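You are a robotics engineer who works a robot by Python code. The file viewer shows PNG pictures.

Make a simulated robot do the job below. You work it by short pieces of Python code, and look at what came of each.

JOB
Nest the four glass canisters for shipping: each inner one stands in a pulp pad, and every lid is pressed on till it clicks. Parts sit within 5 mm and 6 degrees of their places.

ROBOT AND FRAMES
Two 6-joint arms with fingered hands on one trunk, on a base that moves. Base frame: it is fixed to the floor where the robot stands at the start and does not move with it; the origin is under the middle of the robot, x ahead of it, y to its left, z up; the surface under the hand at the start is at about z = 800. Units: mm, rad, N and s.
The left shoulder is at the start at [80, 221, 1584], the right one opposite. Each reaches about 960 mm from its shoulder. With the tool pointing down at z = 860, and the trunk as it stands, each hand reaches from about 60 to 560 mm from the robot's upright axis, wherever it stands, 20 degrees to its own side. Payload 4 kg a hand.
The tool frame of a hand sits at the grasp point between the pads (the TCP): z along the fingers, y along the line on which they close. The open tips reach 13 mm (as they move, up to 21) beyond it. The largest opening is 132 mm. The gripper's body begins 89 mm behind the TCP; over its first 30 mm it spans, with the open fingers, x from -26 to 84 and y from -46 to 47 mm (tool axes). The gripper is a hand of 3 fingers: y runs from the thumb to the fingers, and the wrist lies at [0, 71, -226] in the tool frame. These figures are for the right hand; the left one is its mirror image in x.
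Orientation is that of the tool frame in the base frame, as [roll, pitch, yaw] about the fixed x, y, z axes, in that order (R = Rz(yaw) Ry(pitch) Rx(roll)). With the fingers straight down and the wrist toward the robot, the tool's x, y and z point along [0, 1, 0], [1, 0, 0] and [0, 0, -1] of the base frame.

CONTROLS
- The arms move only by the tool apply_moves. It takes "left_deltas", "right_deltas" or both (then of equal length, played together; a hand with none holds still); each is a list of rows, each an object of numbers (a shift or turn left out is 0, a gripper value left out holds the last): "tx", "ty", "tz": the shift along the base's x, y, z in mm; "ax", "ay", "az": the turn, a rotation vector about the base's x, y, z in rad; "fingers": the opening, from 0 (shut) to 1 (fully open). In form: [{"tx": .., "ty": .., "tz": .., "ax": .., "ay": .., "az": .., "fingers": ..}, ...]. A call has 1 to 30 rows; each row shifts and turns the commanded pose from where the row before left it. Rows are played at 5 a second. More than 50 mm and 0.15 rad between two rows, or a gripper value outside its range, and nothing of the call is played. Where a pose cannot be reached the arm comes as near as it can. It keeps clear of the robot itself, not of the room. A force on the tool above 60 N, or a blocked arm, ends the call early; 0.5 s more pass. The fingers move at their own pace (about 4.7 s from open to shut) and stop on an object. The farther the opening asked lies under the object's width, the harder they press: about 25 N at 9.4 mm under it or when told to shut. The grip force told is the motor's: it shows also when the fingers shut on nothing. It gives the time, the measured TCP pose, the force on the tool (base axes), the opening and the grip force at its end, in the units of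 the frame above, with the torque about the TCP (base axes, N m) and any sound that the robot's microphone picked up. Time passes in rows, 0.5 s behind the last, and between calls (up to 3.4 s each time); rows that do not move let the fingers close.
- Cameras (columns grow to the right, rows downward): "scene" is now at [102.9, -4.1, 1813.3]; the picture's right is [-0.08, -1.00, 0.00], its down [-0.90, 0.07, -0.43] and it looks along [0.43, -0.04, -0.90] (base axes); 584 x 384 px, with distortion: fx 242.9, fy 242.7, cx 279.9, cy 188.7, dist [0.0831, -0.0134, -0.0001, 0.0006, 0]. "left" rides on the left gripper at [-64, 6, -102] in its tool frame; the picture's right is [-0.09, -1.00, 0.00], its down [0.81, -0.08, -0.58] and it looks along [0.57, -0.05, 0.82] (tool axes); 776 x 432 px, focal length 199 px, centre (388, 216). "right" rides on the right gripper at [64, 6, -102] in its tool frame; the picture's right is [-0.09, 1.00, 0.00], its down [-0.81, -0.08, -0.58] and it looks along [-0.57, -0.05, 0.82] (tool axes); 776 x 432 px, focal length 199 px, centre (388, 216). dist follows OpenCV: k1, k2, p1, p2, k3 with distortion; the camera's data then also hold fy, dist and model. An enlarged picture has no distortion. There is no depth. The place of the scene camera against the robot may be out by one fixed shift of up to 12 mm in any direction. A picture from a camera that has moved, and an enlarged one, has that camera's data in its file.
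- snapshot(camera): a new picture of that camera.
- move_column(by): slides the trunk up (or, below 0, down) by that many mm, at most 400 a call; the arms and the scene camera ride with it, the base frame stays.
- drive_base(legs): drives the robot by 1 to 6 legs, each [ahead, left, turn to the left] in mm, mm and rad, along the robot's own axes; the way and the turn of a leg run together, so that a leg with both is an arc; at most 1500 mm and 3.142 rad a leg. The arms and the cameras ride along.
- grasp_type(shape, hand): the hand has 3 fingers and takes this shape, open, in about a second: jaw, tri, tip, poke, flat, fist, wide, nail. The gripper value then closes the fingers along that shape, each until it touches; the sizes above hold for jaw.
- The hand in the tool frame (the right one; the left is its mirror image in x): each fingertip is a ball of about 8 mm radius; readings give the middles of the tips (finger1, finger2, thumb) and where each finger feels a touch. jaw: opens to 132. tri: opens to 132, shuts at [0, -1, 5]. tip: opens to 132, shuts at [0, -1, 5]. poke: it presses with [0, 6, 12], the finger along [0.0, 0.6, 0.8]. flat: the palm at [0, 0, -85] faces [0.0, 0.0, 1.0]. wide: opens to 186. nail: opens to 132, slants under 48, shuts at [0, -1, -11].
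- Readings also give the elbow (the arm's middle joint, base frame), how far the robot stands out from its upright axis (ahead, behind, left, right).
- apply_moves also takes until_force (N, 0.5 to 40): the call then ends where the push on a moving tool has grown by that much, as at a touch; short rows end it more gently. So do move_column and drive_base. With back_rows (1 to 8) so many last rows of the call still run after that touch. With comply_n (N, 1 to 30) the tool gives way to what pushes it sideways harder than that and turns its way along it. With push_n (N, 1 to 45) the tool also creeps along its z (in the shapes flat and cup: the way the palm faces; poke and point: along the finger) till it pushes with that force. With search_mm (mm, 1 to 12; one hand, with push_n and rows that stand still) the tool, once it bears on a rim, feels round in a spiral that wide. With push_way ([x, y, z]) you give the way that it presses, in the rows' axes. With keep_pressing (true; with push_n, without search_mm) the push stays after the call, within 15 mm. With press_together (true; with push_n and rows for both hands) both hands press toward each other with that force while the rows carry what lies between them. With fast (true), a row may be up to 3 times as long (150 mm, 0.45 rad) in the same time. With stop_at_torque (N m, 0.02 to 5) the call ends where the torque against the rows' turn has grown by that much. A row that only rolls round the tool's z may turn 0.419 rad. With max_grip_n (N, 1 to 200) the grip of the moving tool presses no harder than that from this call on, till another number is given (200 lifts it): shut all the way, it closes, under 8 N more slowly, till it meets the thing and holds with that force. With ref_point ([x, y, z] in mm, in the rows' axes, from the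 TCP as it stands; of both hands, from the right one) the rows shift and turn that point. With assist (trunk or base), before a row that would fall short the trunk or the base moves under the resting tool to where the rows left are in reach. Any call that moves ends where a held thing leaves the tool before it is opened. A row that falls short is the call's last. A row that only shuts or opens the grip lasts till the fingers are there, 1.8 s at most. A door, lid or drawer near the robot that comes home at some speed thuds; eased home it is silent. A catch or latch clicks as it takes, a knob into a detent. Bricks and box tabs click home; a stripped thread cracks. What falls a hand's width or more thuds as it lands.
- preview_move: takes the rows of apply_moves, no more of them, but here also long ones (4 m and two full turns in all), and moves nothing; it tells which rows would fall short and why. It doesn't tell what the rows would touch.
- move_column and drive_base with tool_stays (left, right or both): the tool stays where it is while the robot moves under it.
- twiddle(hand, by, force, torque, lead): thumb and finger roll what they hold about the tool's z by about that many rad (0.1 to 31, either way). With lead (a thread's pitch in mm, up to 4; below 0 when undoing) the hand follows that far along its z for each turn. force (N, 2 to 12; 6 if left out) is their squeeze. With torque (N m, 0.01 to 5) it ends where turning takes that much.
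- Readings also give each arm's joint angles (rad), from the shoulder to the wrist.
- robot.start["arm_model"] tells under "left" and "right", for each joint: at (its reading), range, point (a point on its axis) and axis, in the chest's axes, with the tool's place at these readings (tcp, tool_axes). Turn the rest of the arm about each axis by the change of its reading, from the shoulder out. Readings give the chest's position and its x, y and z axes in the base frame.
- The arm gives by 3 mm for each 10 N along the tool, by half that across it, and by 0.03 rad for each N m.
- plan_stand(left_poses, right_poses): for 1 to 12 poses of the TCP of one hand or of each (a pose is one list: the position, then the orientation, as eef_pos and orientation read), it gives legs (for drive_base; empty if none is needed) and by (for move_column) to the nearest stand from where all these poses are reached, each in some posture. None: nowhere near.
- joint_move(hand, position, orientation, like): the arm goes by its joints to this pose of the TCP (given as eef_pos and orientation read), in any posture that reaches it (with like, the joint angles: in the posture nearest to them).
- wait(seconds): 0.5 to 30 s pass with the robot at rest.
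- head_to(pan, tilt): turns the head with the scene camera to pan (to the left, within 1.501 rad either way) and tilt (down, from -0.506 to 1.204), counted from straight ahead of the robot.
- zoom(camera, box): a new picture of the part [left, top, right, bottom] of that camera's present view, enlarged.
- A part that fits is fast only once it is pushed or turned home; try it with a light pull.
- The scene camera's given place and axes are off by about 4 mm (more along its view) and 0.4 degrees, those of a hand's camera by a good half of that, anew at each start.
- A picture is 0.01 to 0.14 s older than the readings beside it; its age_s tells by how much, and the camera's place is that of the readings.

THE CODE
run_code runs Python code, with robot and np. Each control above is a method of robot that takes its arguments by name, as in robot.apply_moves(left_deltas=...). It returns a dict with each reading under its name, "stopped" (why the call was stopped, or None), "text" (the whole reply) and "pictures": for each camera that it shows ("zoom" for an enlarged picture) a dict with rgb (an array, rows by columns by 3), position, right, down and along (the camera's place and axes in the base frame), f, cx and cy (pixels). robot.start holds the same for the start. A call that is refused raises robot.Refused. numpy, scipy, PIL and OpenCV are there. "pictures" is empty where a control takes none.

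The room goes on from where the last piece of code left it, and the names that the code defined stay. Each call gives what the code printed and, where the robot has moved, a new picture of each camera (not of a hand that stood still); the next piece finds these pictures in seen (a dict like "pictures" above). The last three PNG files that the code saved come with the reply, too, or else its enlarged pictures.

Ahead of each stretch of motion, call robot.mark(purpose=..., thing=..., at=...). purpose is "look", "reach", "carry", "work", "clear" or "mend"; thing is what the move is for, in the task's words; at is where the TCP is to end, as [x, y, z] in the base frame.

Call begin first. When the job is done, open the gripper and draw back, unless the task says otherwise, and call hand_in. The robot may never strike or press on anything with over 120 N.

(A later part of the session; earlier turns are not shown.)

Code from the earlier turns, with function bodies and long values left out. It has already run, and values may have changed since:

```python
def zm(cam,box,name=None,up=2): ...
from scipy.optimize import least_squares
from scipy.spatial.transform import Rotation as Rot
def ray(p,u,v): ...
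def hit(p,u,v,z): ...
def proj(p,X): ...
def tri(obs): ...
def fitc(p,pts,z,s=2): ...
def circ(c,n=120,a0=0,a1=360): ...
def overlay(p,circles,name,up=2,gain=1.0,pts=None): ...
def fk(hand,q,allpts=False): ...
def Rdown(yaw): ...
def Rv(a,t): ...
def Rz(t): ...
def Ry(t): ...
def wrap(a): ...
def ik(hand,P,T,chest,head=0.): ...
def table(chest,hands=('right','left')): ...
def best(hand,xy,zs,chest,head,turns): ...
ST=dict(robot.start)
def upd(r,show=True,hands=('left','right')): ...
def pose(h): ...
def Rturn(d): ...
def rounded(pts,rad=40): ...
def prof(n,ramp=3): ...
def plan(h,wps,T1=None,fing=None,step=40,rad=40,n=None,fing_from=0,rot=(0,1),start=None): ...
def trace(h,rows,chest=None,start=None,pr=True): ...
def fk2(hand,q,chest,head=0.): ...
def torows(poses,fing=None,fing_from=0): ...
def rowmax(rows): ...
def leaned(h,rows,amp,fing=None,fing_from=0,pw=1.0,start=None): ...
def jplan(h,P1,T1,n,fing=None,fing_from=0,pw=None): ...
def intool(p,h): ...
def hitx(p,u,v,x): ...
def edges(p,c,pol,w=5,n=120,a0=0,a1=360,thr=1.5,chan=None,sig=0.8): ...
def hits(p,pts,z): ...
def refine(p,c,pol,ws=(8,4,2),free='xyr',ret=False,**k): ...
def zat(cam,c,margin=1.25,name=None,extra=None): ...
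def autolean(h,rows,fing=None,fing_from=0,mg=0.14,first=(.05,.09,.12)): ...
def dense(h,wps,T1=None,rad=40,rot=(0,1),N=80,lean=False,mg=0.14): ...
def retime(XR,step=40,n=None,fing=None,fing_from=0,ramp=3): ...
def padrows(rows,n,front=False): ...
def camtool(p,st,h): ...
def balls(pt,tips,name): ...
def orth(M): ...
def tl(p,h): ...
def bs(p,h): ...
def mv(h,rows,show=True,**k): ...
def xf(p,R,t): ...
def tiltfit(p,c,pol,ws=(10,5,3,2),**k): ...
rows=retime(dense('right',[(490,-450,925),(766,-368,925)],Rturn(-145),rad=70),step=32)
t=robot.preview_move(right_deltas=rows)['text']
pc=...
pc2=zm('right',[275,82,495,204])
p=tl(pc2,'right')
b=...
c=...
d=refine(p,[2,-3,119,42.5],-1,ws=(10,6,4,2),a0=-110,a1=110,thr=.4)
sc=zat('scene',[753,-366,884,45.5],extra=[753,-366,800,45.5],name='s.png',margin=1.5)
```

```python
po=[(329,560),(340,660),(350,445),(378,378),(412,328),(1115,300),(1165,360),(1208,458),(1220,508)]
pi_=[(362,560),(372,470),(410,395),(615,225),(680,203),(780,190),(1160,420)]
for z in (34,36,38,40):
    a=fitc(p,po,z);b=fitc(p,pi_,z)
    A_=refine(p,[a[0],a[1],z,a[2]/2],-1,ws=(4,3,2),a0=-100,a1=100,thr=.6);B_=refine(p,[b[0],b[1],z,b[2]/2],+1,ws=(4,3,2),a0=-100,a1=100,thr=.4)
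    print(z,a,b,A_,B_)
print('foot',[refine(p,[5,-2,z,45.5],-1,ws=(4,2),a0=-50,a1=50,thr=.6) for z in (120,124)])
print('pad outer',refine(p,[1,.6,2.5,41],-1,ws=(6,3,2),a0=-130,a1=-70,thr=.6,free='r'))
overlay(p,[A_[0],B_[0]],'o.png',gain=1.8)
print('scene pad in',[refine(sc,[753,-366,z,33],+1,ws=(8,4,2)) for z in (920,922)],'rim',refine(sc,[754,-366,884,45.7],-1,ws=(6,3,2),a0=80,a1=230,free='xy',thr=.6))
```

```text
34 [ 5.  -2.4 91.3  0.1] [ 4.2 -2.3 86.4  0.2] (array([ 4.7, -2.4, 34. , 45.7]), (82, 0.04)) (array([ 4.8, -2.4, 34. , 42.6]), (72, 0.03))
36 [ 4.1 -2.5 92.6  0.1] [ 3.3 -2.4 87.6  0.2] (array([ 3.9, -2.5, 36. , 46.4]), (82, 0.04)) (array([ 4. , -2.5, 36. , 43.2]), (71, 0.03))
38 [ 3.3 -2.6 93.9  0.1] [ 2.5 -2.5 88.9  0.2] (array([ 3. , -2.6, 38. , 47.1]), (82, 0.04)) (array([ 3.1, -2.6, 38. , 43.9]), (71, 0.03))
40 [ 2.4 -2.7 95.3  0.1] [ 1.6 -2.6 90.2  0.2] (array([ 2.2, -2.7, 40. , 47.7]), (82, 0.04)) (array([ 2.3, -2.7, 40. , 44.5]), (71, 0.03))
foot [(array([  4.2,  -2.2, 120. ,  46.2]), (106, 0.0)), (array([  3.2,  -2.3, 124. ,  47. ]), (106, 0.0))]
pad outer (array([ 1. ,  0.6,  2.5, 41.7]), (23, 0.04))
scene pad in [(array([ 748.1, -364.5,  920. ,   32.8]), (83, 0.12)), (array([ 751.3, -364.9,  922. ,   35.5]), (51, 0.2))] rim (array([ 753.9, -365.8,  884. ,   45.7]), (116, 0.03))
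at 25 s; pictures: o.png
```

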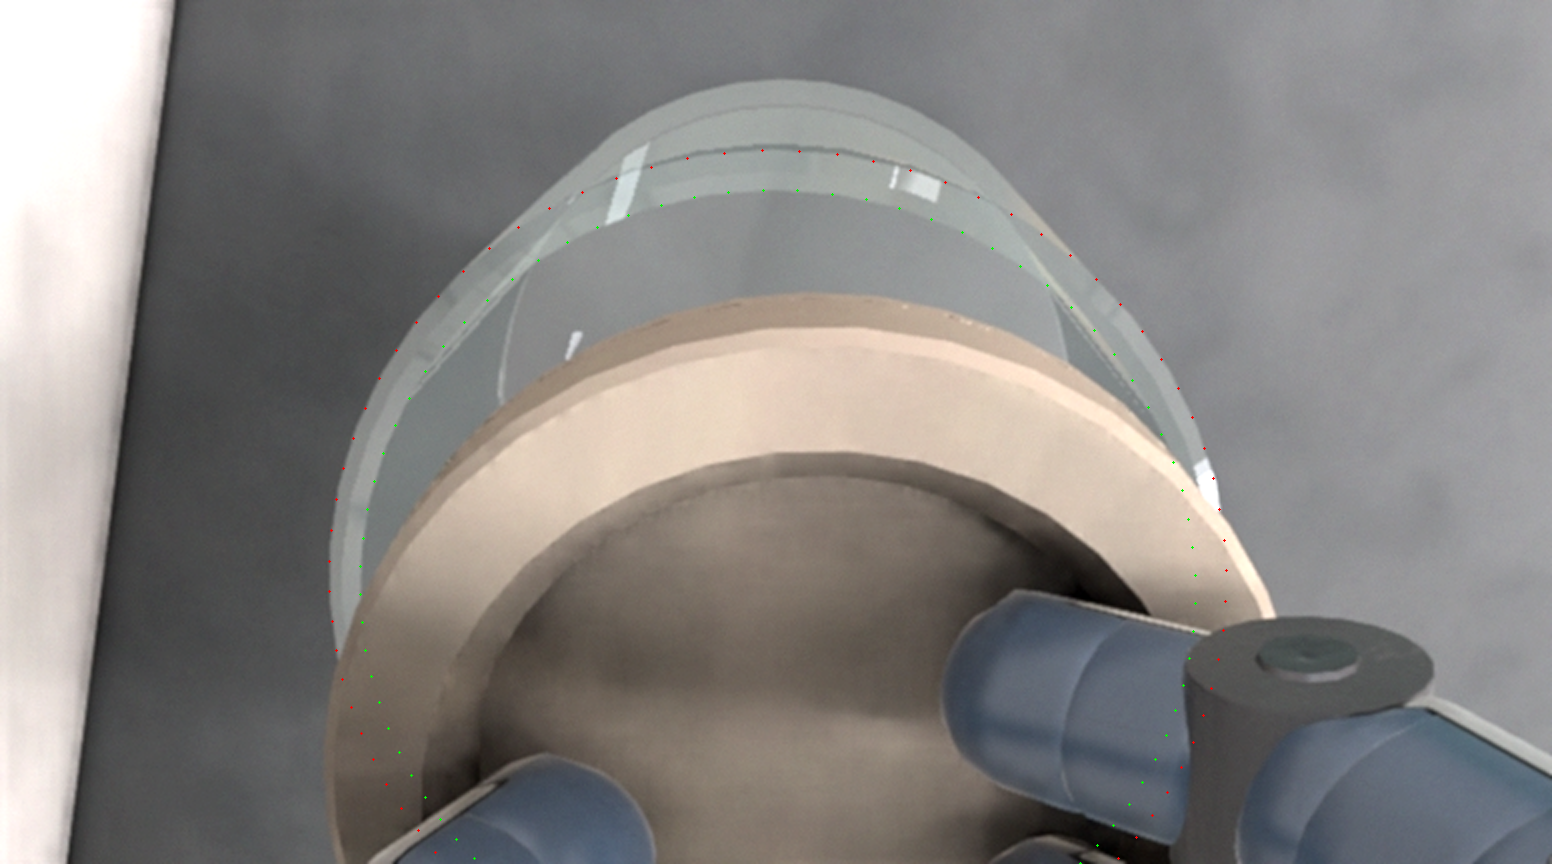

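```python
def horiz(h,dx,dy):
    R=pose(h)[1];d=R@np.array([dx,dy,0.]);d[2]=0;return d
def rowsd(ds,fing=None):
    o=[dict(tx=float(d[0]),ty=float(d[1]),tz=float(d[2])) for d in ds]
    if fing is not None: o[0]['fingers']=float(fing/132)
    return o
P,R=pose('right');print('C at',P+R@[4.3,-2.45,35])
d=horiz('right',2.75,-2.95)
r=mv('right',rowsd([d*.5+[0,0,-4],d*.5+[0,0,-6],[0,0,-3]]))
pc=zm('right',[260,105,530,255],'g.png');p=tl(pc,'right');print(tiltfit(p,[1.5,.7,.8,33],+1))
print(refine(p,[1.5,.5,22,46],-1,ws=(6,3,2),a0=-80,a1=80,thr=.6,free='xyz'),refine(p,[1.5,.5,22,43],+1,ws=(6,3,2),a0=-80,a1=80,thr=.4,free='xy'),refine(p,[1.5,.5,107,46],-1,ws=(6,3,2),a0=-50,a1=50,thr=.6,free='xy'))
```

```text
C at [ 768.53147786 -369.82763465  889.10218712]
time_s: 26.4
right_eef_pos: [768.9, -365.8, 912.2]
right_orientation: [-3.139, 0.001, -0.958]
right_contact_force: [-0.6, -0.2, 0.0]
right_torque: [0.01, -0.02, -0.01]
right_width: 26.8
right_grasp_force: 0.1
right_shape: jaw
right_fingertips: [[12.0, 20.8, 4.1], [-11.4, 22.4, 4.8], [-0.8, -20.2, 4.4]]
right_touch: [[16.4, 28.1, 10.2], [-15.7, 28.2, 9.6], [3.1, -27.4, 7.4]]
robot x, y, heading: [82.6, -64.3, -0.002]
chest position: [83.7, -63.8, 1483.1]
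(array([1.5, 1.7, 0.8]), array([1.1, 0.2]), 118, 0.008)
(array([ 1.4,  1.8, 22.1, 46. ]), (101, 0.04)) (array([ 1.3,  1.8, 22. , 43. ]), (81, 0.04)) (array([  1.5,   2.1, 107. ,  46. ]), (40, 0.06))
at 26 s; pictures: scene, right, g.png
```

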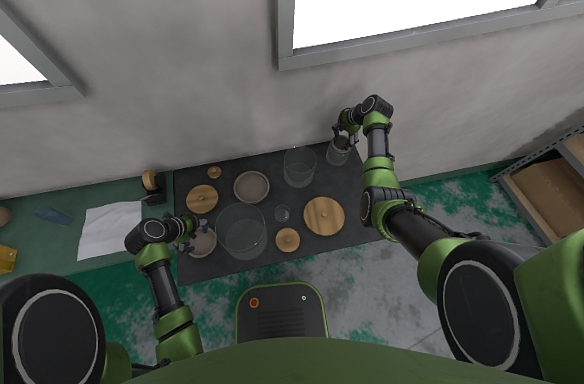

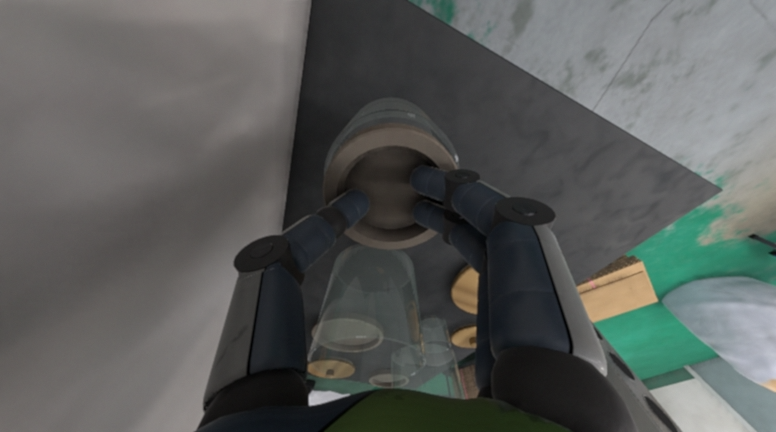

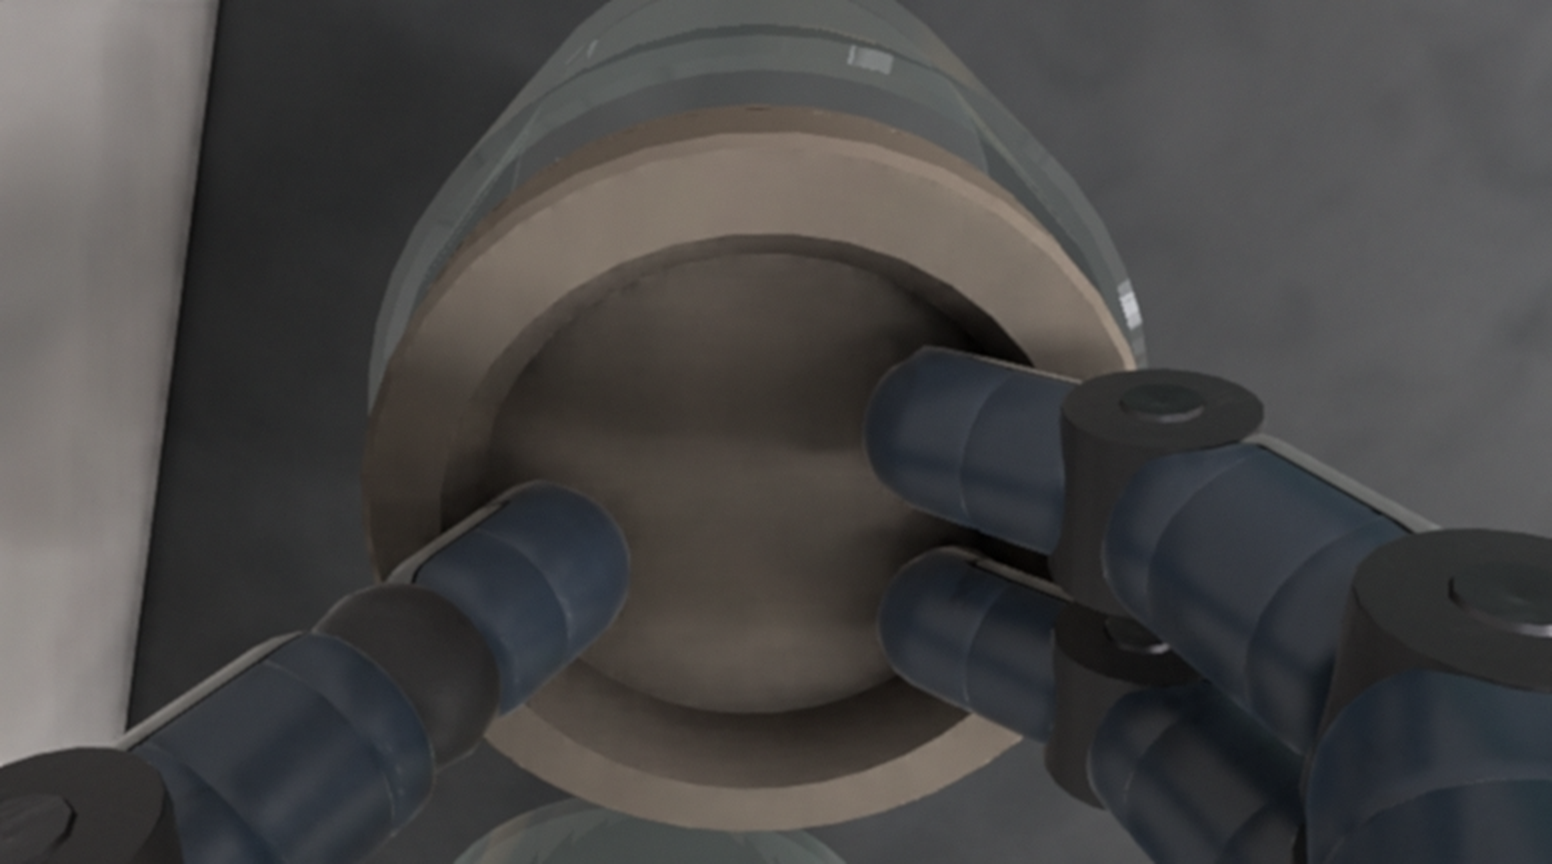

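```python
print(pc['cx'],pc['cy'],pc['f'],camtool(pc,ST,'right')[0])
r=mv('right',[dict(tz=-4)]*6+[dict(tz=-3),dict(tz=-1.5)],until_force=2)
pc=zm('right',[260,105,530,255],'g.png');p=tl(pc,'right');print(tiltfit(p,[1.5,.7,.8,33],+1))
print(pc['cx'],pc['cy'],pc['f'],camtool(pc,ST,'right')[0])
```

```text
367.9 319.5 572.7 [  65.08924045    5.59832854 -101.47999554]
time_s: 27.8
right_eef_pos: [770.1, -365.9, 902.2]
right_orientation: [-3.137, 0.001, -0.958]
right_contact_force: [0.8, 1.1, -0.2]
right_torque: [0.02, -0.08, 0.0]
right_width: 27.1
right_grasp_force: 0.2
right_shape: jaw
right_fingertips: [[12.0, 23.5, 4.7], [-12.5, 24.1, 5.2], [-0.4, -18.4, 4.3]]
right_touch: [[15.4, 29.3, 9.8], [-16.0, 29.4, 9.9], [3.2, -26.1, 7.1]]
robot x, y, heading: [82.6, -64.3, -0.002]
chest position: [83.8, -63.8, 1483.1]
stopped in row 4 (right hand): the force on the tool changed by as much as was asked; the commanded pose now lies on the row's line, as far along as the tool got
(array([1.5, 3.2, 0.7]), array([1. , 0.1]), 116, 0.01)
367.9 319.5 572.7 [  62.79013992    7.44227239 -102.49810199]
at 28 s; pictures: scene, right, g.png
```

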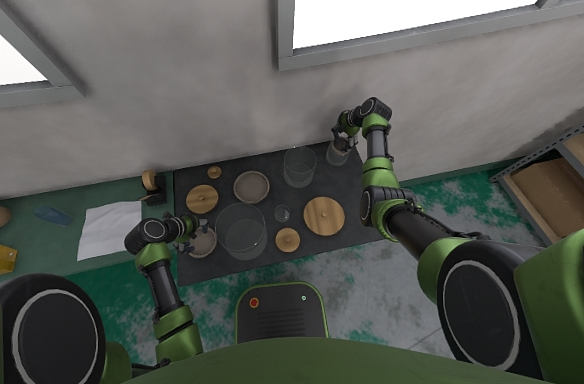

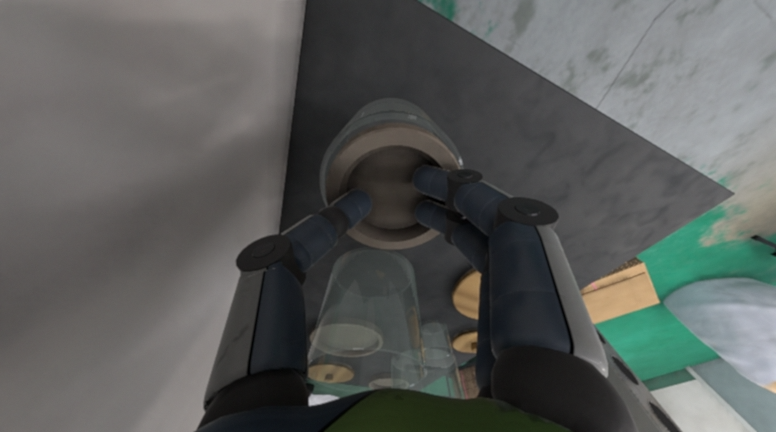

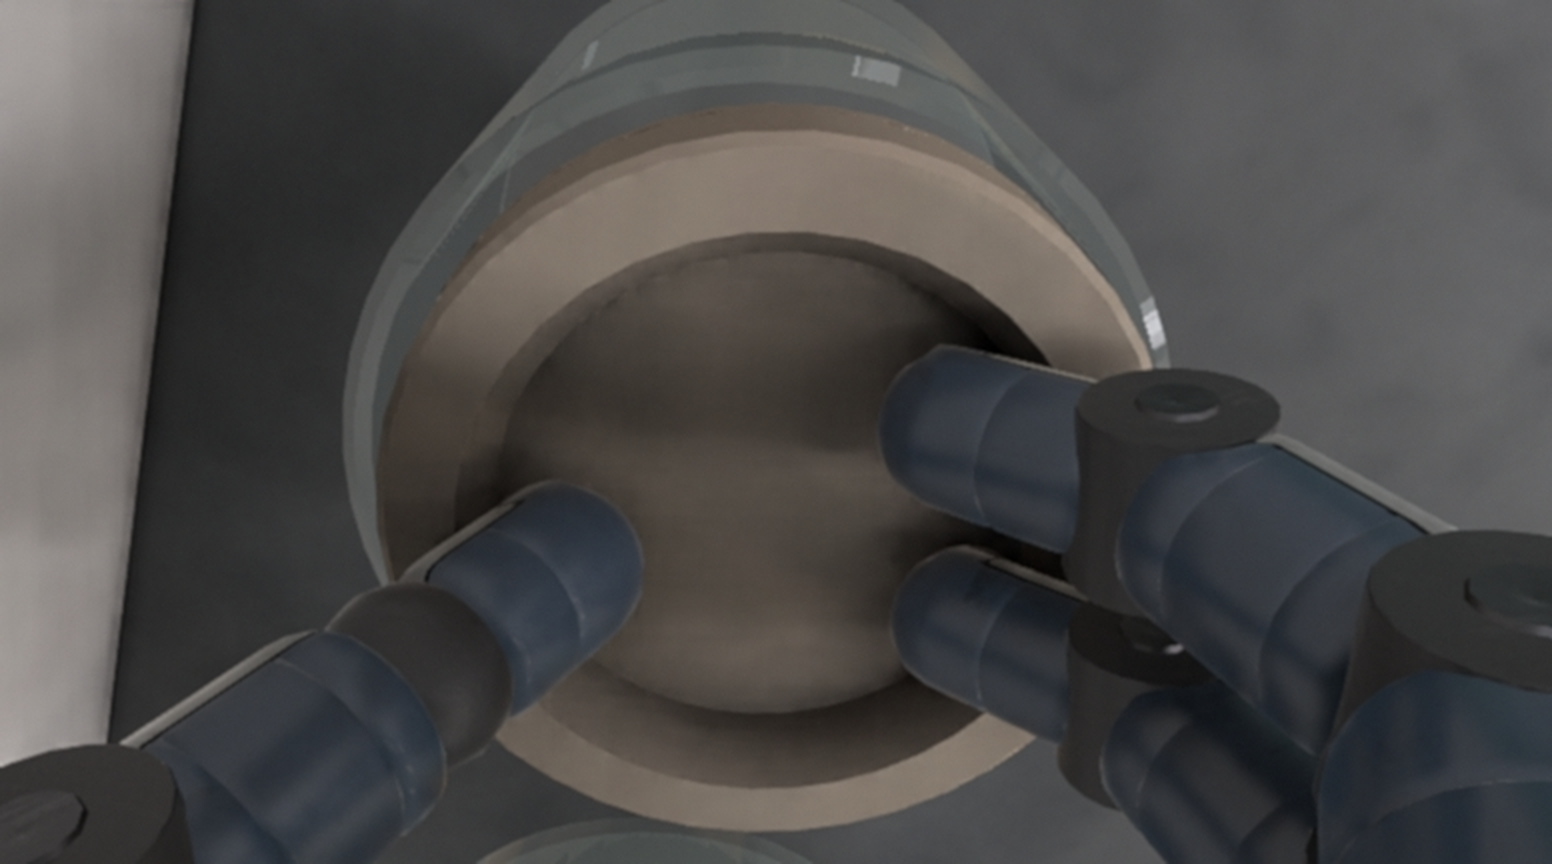

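```python
rim=refine(p,[1.4,1.8,12,46],-1,ws=(6,3,2),a0=-80,a1=80,thr=.6,free='xyz');print(rim)
d=horiz('right',rim[0][0]-1.5,rim[0][1]-3.2-0.4);dz=rim[0][2]+5.5;print(d,dz)
r=mv('right',rowsd([d+[0,0,-dz*.2],[0,0,-dz*.28],[0,0,-dz*.28],[0,0,-dz*.24]]),until_force=3)
pc=zm('right',[260,105,530,255],'g.png');p=tl(pc,'right');print(tiltfit(p,[1.5,3,.8,33],+1))
```

```text
(array([ 1.9,  1.7, 12.3, 46. ]), (103, 0.04))
[1.78433289 0.76556306 0.        ] 17.8
time_s: 29.1
right_eef_pos: [772.1, -366.7, 883.9]
right_orientation: [-3.139, 0.003, -0.958]
right_contact_force: [-0.1, -0.1, -0.2]
right_torque: [-0.01, 0.05, 0.01]
right_width: 26.1
right_grasp_force: 0.1
right_shape: jaw
right_fingertips: [[12.0, 23.5, 4.7], [-11.8, 24.4, 5.7], [-0.4, -18.4, 4.3]]
right_touch: [[15.7, 28.7, 10.4], [-16.0, 30.4, 9.8], [3.5, -25.8, 7.9]]
robot x, y, heading: [82.6, -64.3, -0.002]
chest position: [83.7, -63.8, 1483.1]
(array([1.5, 3.3, 0.9]), array([1.4, 1.1]), 115, 0.004)
at 29 s; pictures: scene, right, g.png
```

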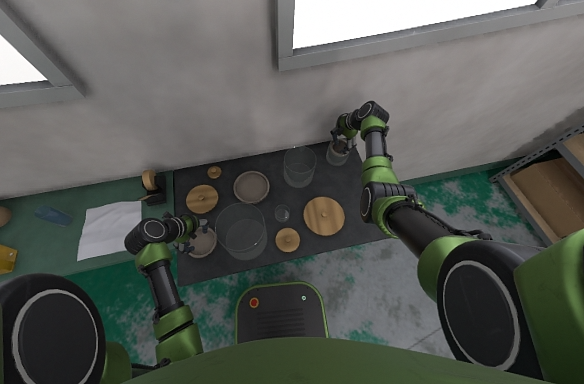

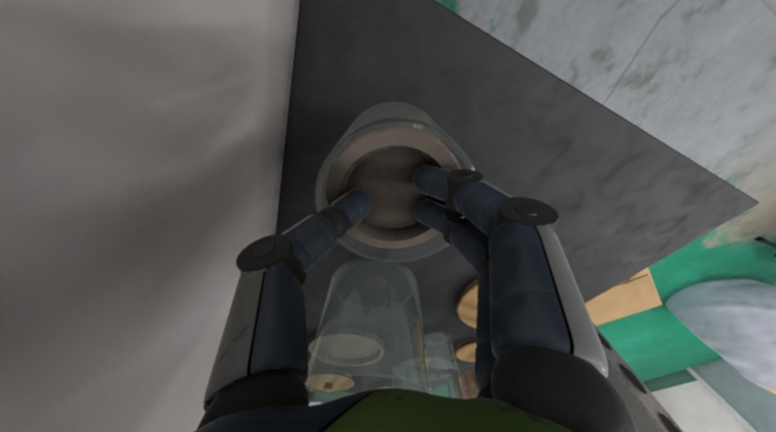

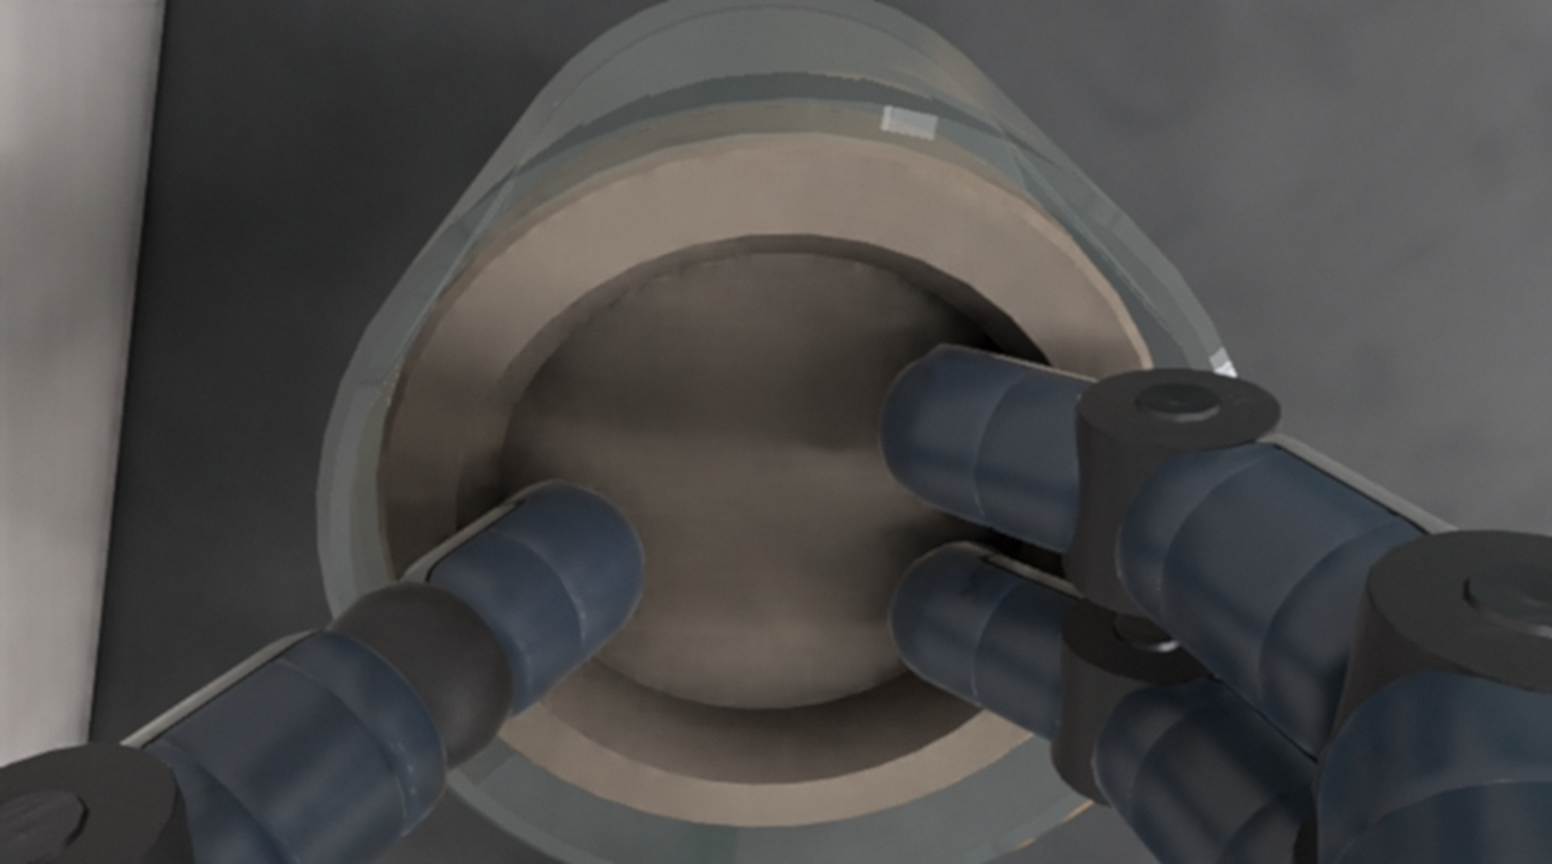

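```python
robot.mark(purpose='clear',thing='small pulp pad',at=[772,-367,884])
r=mv('right',[dict(fingers=16/132),dict(tz=0)])
pc=zm('right',[260,85,530,235],'g.png');p=tl(pc,'right')
print(tiltfit(p,[1.5,3,62,33],+1,ws=(16,8,4,2)),refine(p,[1.5,3.3,-5.5,46],-1,ws=(6,3,2),a0=-100,a1=80,thr=.6,free='xyz'))
sc=zat('scene',[753,-366,884,45.5],extra=[753,-366,800,45.5],name='s.png',margin=1.5)
```

```text
time_s: 30.2
right_eef_pos: [772.5, -366.8, 884.2]
right_orientation: [-3.137, 0.001, -0.958]
right_contact_force: [-0.1, 0.3, -0.4]
right_mean force: [-0.11, 0.14, 0.14]
right_torque: [-0.02, -0.02, 0.01]
right_width: 16.3
right_grasp_force: 0.1
right_shape: jaw
right_fingertips: [[11.6, 16.0, 5.4], [-11.2, 14.8, 4.4], [-0.1, -15.6, 2.9]]
robot x, y, heading: [82.6, -64.3, -0.002]
chest position: [83.7, -63.8, 1483.1]
(array([ 1.3,  3.1, 60.5]), array([-0.2, -0. ]), 105, 0.018) (array([ 0.5,  3.9, -5.3, 46. ]), (100, 0.04))
at 30 s; pictures: scene, right, g.png, s.png
```

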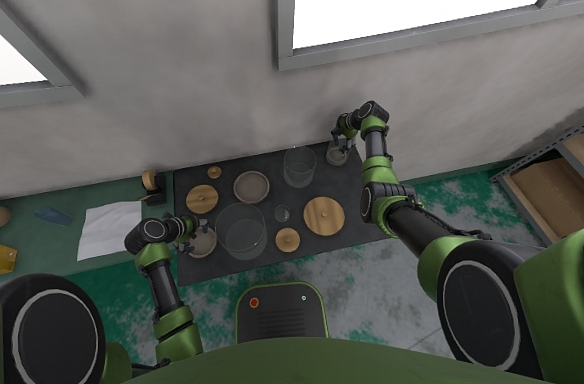

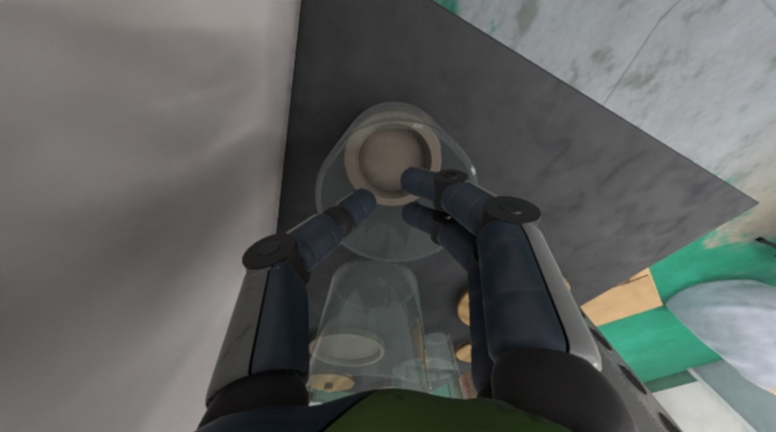

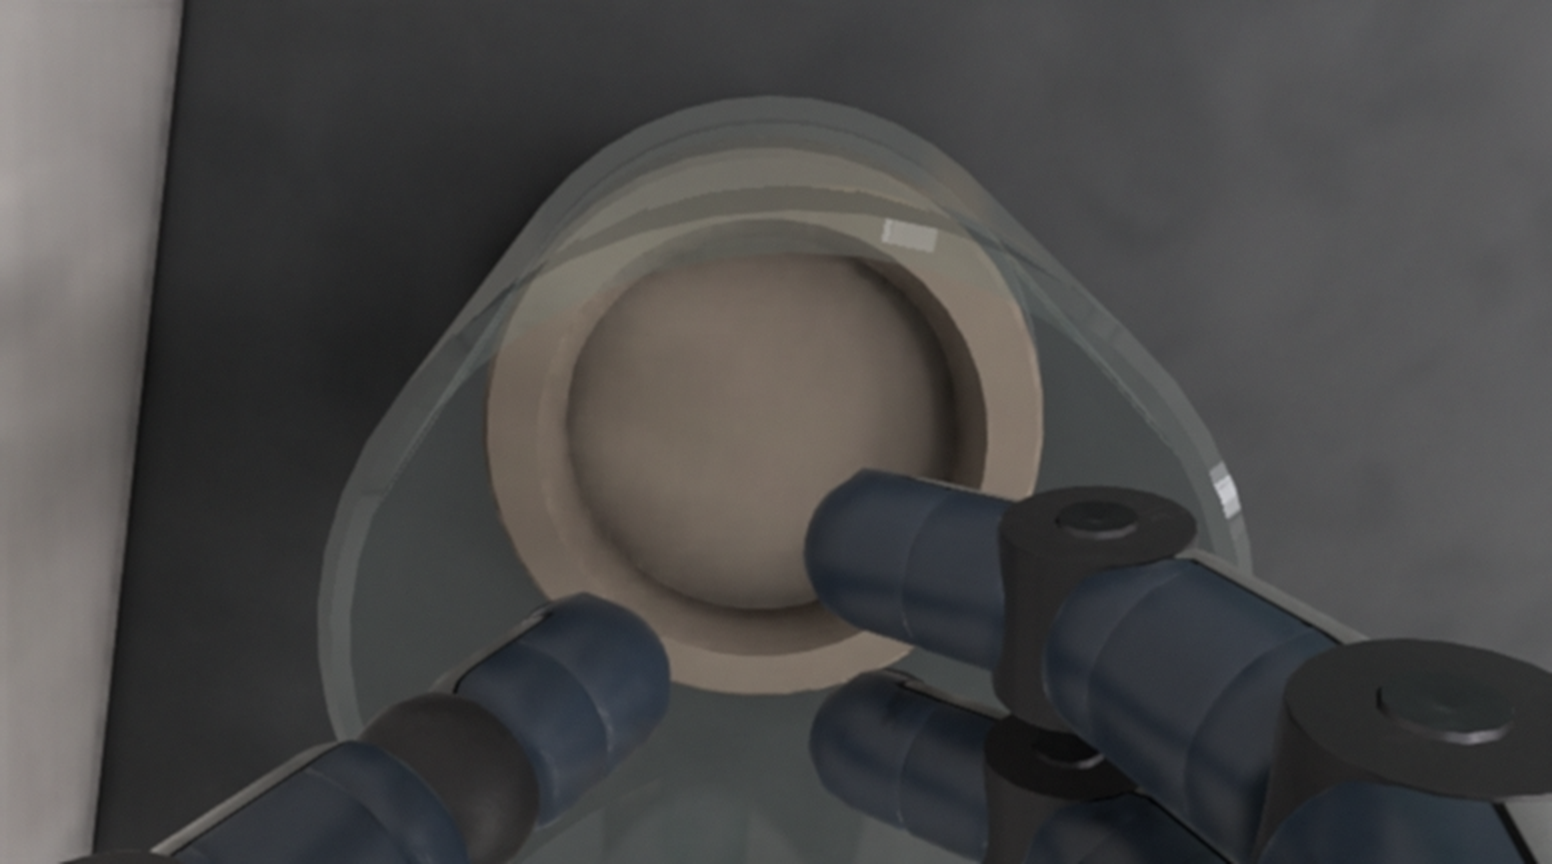

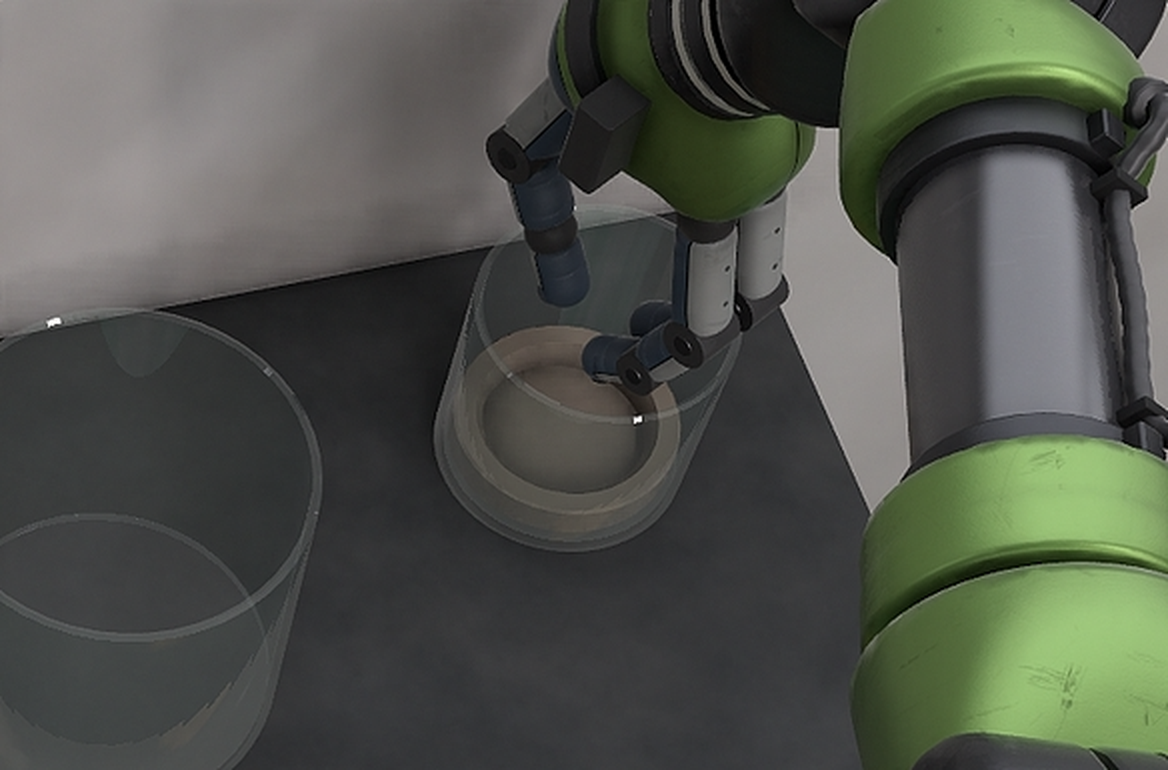

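```python
P,R=pose('right');Cpos=P+R@[.5,3.9,-5.3];padSpos=P+R@[1.3,3.1,60.5];print(Cpos,padSpos)
p=tl(zat('left',[436,207,816,58]),'left');f=tiltfit(p,[-9,.7,67.5,50],+1);print(f)
PL,RL=pose('left');d=horiz('left',f[0][0],f[0][1]-.7)
L=retime(dense('left',[PL+d+[0,0,-25],PL+d+[0,0,-53]],Rturn(135)),step=14)
Rr=retime(dense('right',[P+[0,0,50],(600,-400,930)],Rturn(-140),rad=30),step=30,fing=40,fing_from=4)
n=max(len(L),len(Rr));trace('right',Rr)
robot.mark(purpose='reach',thing='middle pulp pad',at=[float(x) for x in PL+d+[0,0,-62]])
r=upd(robot.apply_moves(left_deltas=padrows(L,n,True),right_deltas=padrows(Rr,n)))
p=tl(zm('left',[240,100,540,267],'g.png'),'left');f=tiltfit(p,[0,.7,14,50],+1,ws=(16,8,4,2));print(f)
```

```text
[ 769.58037087 -369.47043156  889.48153018] [ 770.90428992 -369.43711104  823.68513113]
(array([-8.8,  0.7, 67.3]), array([-0. , -0.3]), 168, 0.005)
10 rows, margins [0.87 0.86 0.82 0.76 0.71 0.66 0.62 0.58 0.56 0.55]
time_s: 32.8
left_eef_pos: [437.8, 206.9, 829.2]
left_orientation: [3.14, -0.006, -2.355]
left_contact_force: [0.0, 0.7, -0.7]
left_torque: [0.0, 0.03, -0.01]
left_width: 49.6
left_grasp_force: 0.1
left_shape: jaw
left_fingertips: [[-12.3, 32.2, 5.2], [12.0, 32.6, 5.7], [-1.0, -33.9, 3.7]]
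right_eef_pos: [599.8, -400.6, 929.3]
right_orientation: [3.136, -0.001, -0.878]
right_contact_force: [0.3, 0.9, 0.5]
right_torque: [0.0, 0.0, 0.02]
right_width: 39.6
right_grasp_force: 0.0
right_shape: jaw
right_fingertips: [[12.8, 27.5, 4.9], [-12.4, 27.2, 4.3], [0.0, -29.1, 4.0]]
robot x, y, heading: [82.6, -64.3, -0.002]
chest position: [83.4, -61.5, 1483.9]
(array([-0.6,  1.3, 15.1]), array([ 0. , -0.2]), 143, 0.044)
at 33 s; pictures: scene, right, left, g.png
```

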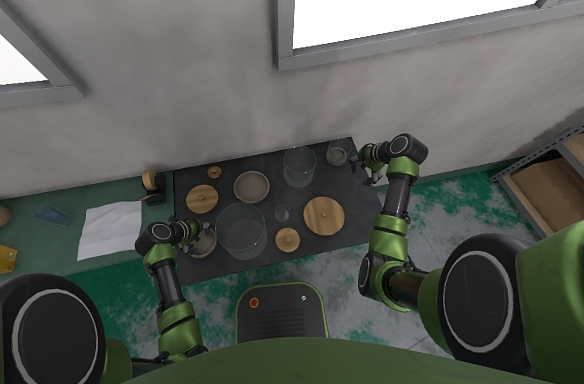

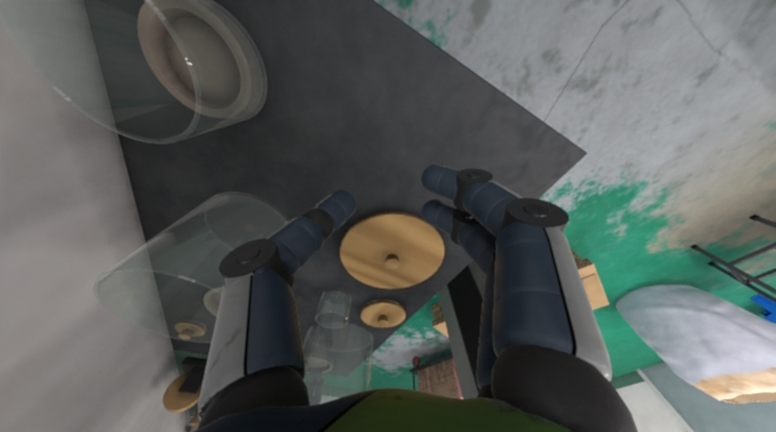

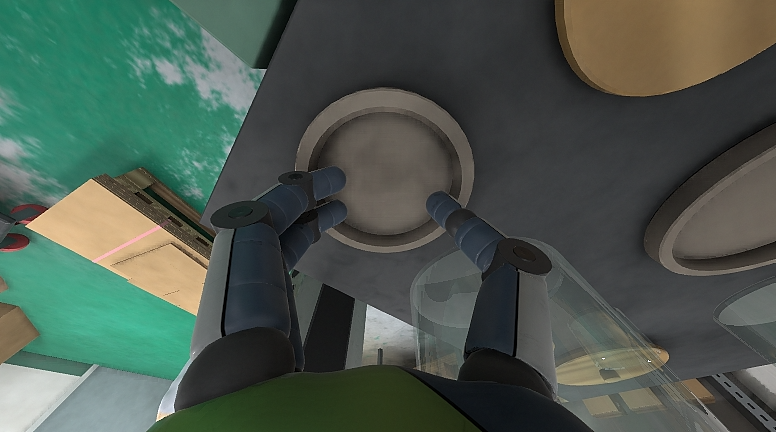

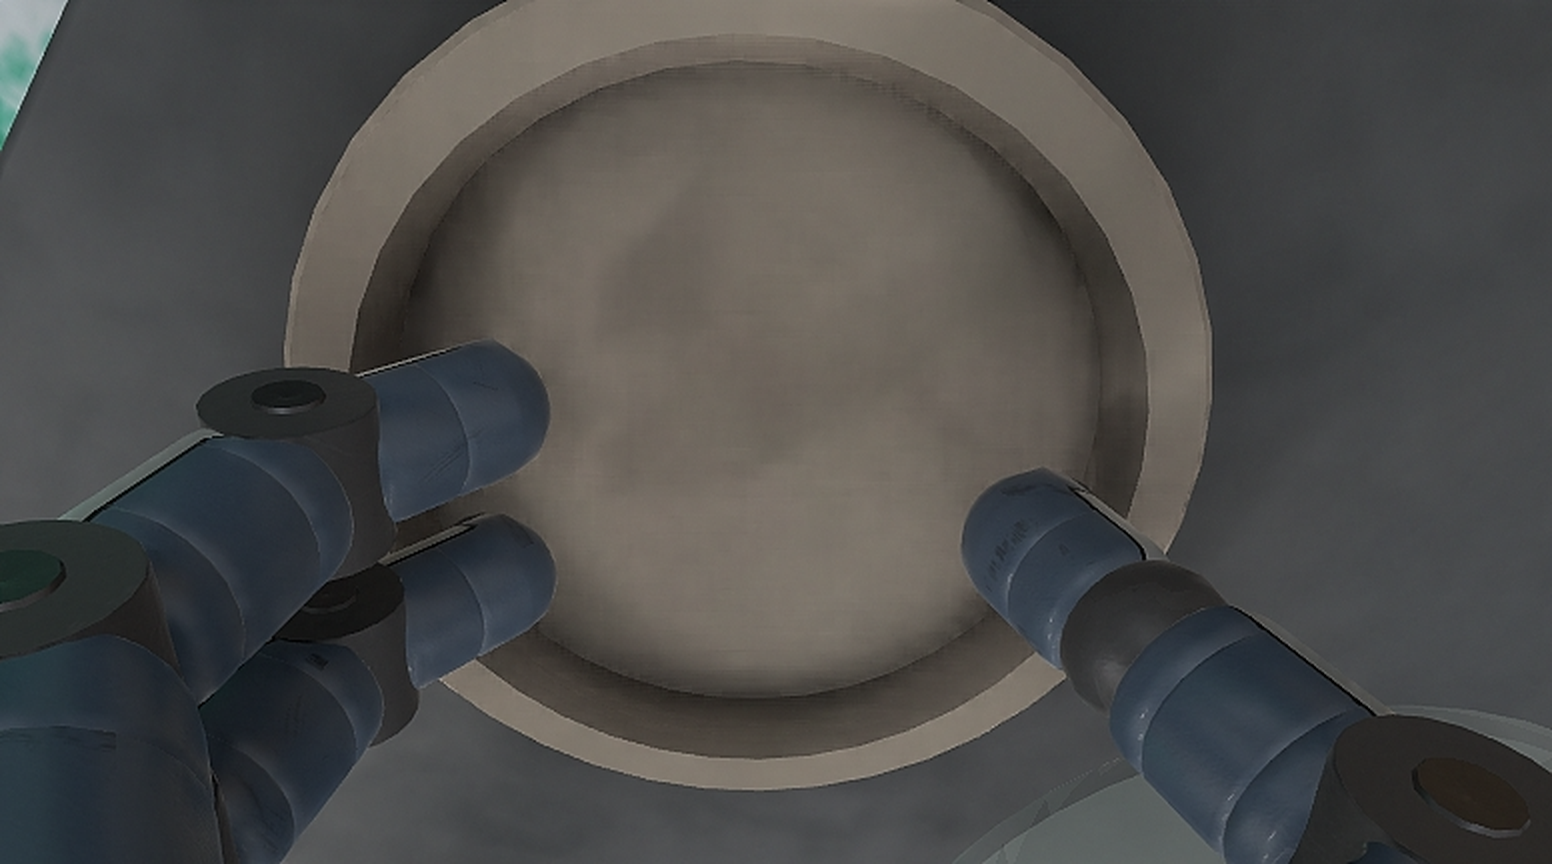

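```python
d=horiz('left',-.5,.5)
r=mv('left',rowsd([d+[0,0,-4],[0,0,-4],[0,0,-2.5],[0,0,-1.5],[0,0,-1.2],[0,0,-1],[0,0,-1],[0,0,-1],[0,0,-1],[0,0,-1]]),until_force=2)
if r['stopped']:
    r=mv('left',[dict(tz=0.3,fingers=68.5/132),dict(tz=0),dict(tz=0),dict(tz=0)])
p=tl(zm('left',[230,90,550,268],'g.png'),'left');f=tiltfit(p,[0,.7,2,50],+1,ws=(16,8,4,2));print(f)
```

```text
time_s: 34.2
left_eef_pos: [438.9, 206.7, 818.3]
left_orientation: [3.138, -0.006, -2.355]
left_contact_force: [0.0, 0.3, 1.2]
left_torque: [0.04, 0.01, -0.04]
left_width: 49.8
left_grasp_force: 0.0
left_shape: jaw
left_fingertips: [[-12.3, 32.2, 5.2], [12.0, 32.6, 5.7], [-1.0, -33.9, 3.7]]
left_touch: [[-14.2, 33.2, 13.9], -, [-5.1, -36.1, 14.2]]
robot x, y, heading: [82.6, -64.3, -0.002]
chest position: [83.3, -61.5, 1483.9]
stopped in row 5 (left hand): the force on the tool changed by as much as was asked; the commanded pose now lies on the row's line, as far along as the tool got
time_s: 40.4
left_eef_pos: [439.1, 205.9, 820.2]
left_orientation: [-3.123, 0.002, -2.355]
left_contact_force: [1.9, -1.7, 6.5]
left_mean force: [2.22, -0.66, 6.41]
left_torque: [-0.26, -0.26, 0.03]
left_width: 62.4
left_grasp_force: 0.0
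left_shape: jaw
left_fingertips: [[-11.5, 40.8, 4.5], [12.2, 41.0, 5.2], [0.4, -38.6, 3.6]]
left_touch: [[-16.4, 47.0, 9.3], [16.2, 48.3, 8.6], [5.1, -44.2, 10.5]]
robot x, y, heading: [82.6, -64.3, -0.002]
chest position: [82.3, -63.1, 1483.9]
(array([0.3, 2.9, 6.7]), array([-2.5,  0.1]), 149, 0.045)
at 40 s; pictures: scene, left, g.png
```

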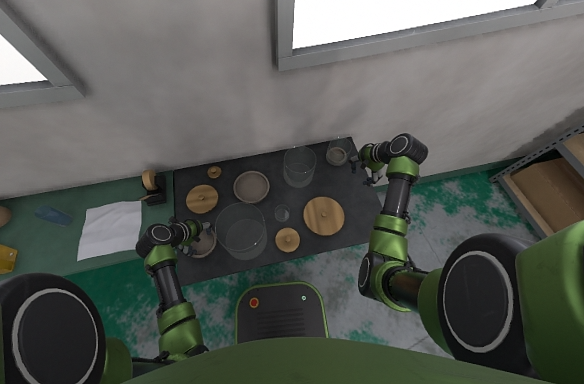

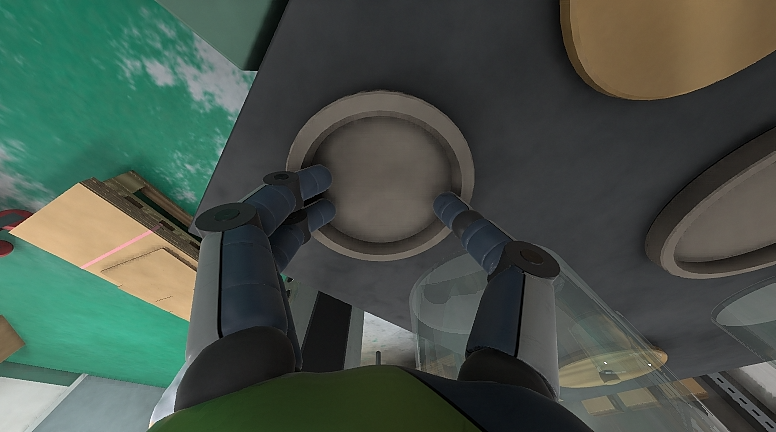

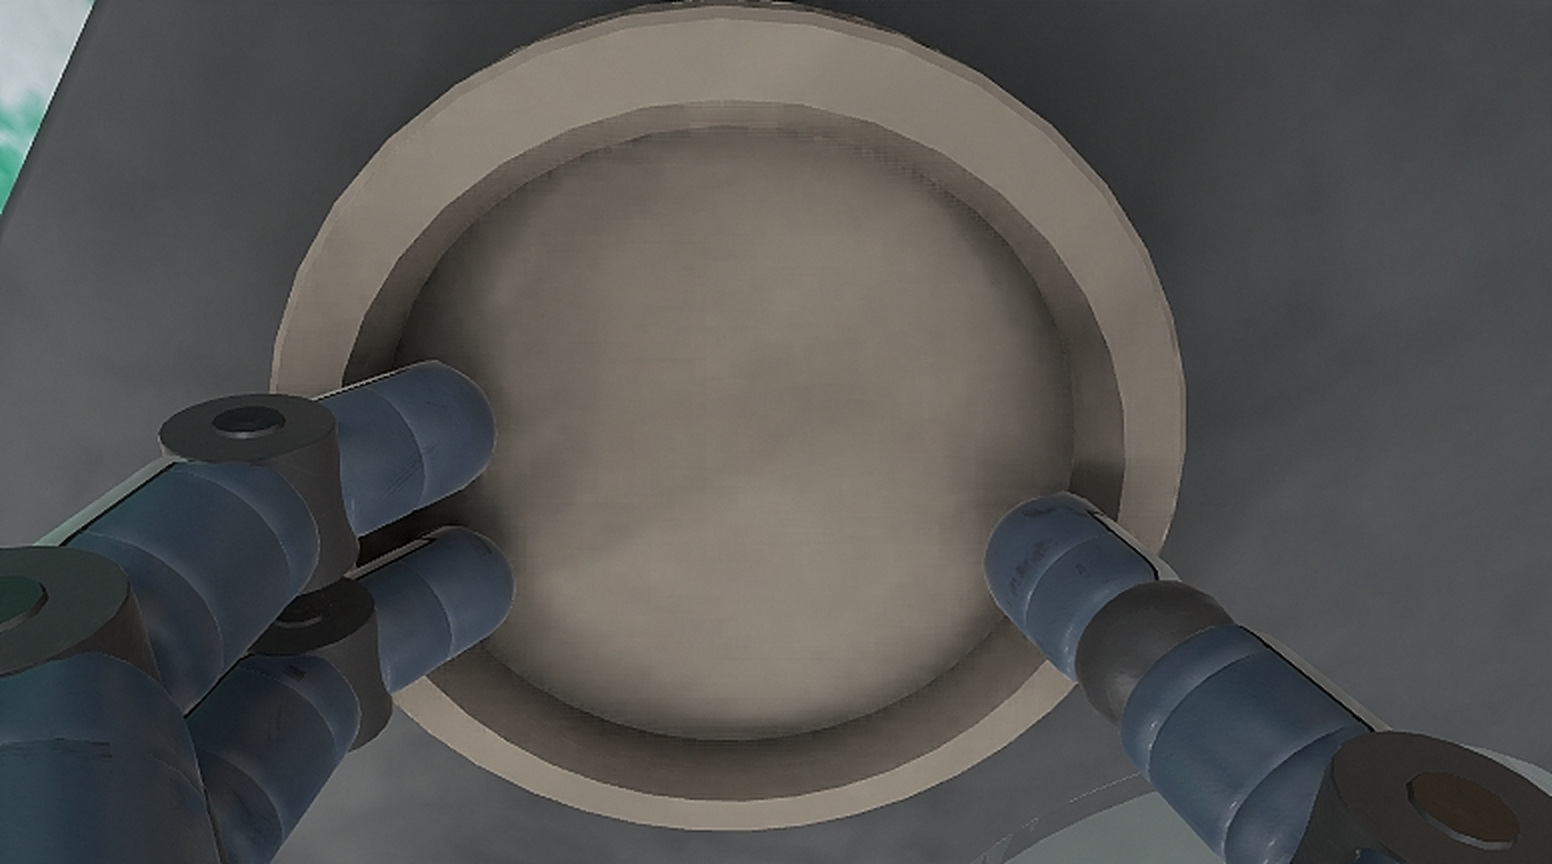

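```python
robot.mark(purpose='carry',thing='middle pulp pad',at=[694,-189,920])
r=mv('left',[dict(fingers=65.3/132,tz=0),dict(tz=3),dict(tz=7),dict(tz=8)])
p=tl(zm('left',[230,90,550,268],'g.png'),'left');f=tiltfit(p,[0,2,6,50],+1,ws=(16,8,4,2));print(f)
```

```text
time_s: 41.8
left_eef_pos: [437.1, 208.4, 837.7]
left_orientation: [-3.136, 0.001, -2.357]
left_contact_force: [-0.3, -0.1, 1.0]
left_torque: [0.02, -0.01, 0.0]
left_width: 73.6
left_grasp_force: 0.1
left_shape: jaw
left_fingertips: [[-12.0, 43.5, 5.2], [12.3, 44.7, 4.7], [-0.6, -45.2, 4.0]]
robot x, y, heading: [82.6, -64.3, -0.002]
chest position: [84.2, -63.4, 1484.2]
(array([-1.9, -0.3,  6.1]), array([ 0.5, -0.9]), 11, 0.07)
at 42 s; pictures: scene, left, g.png
```

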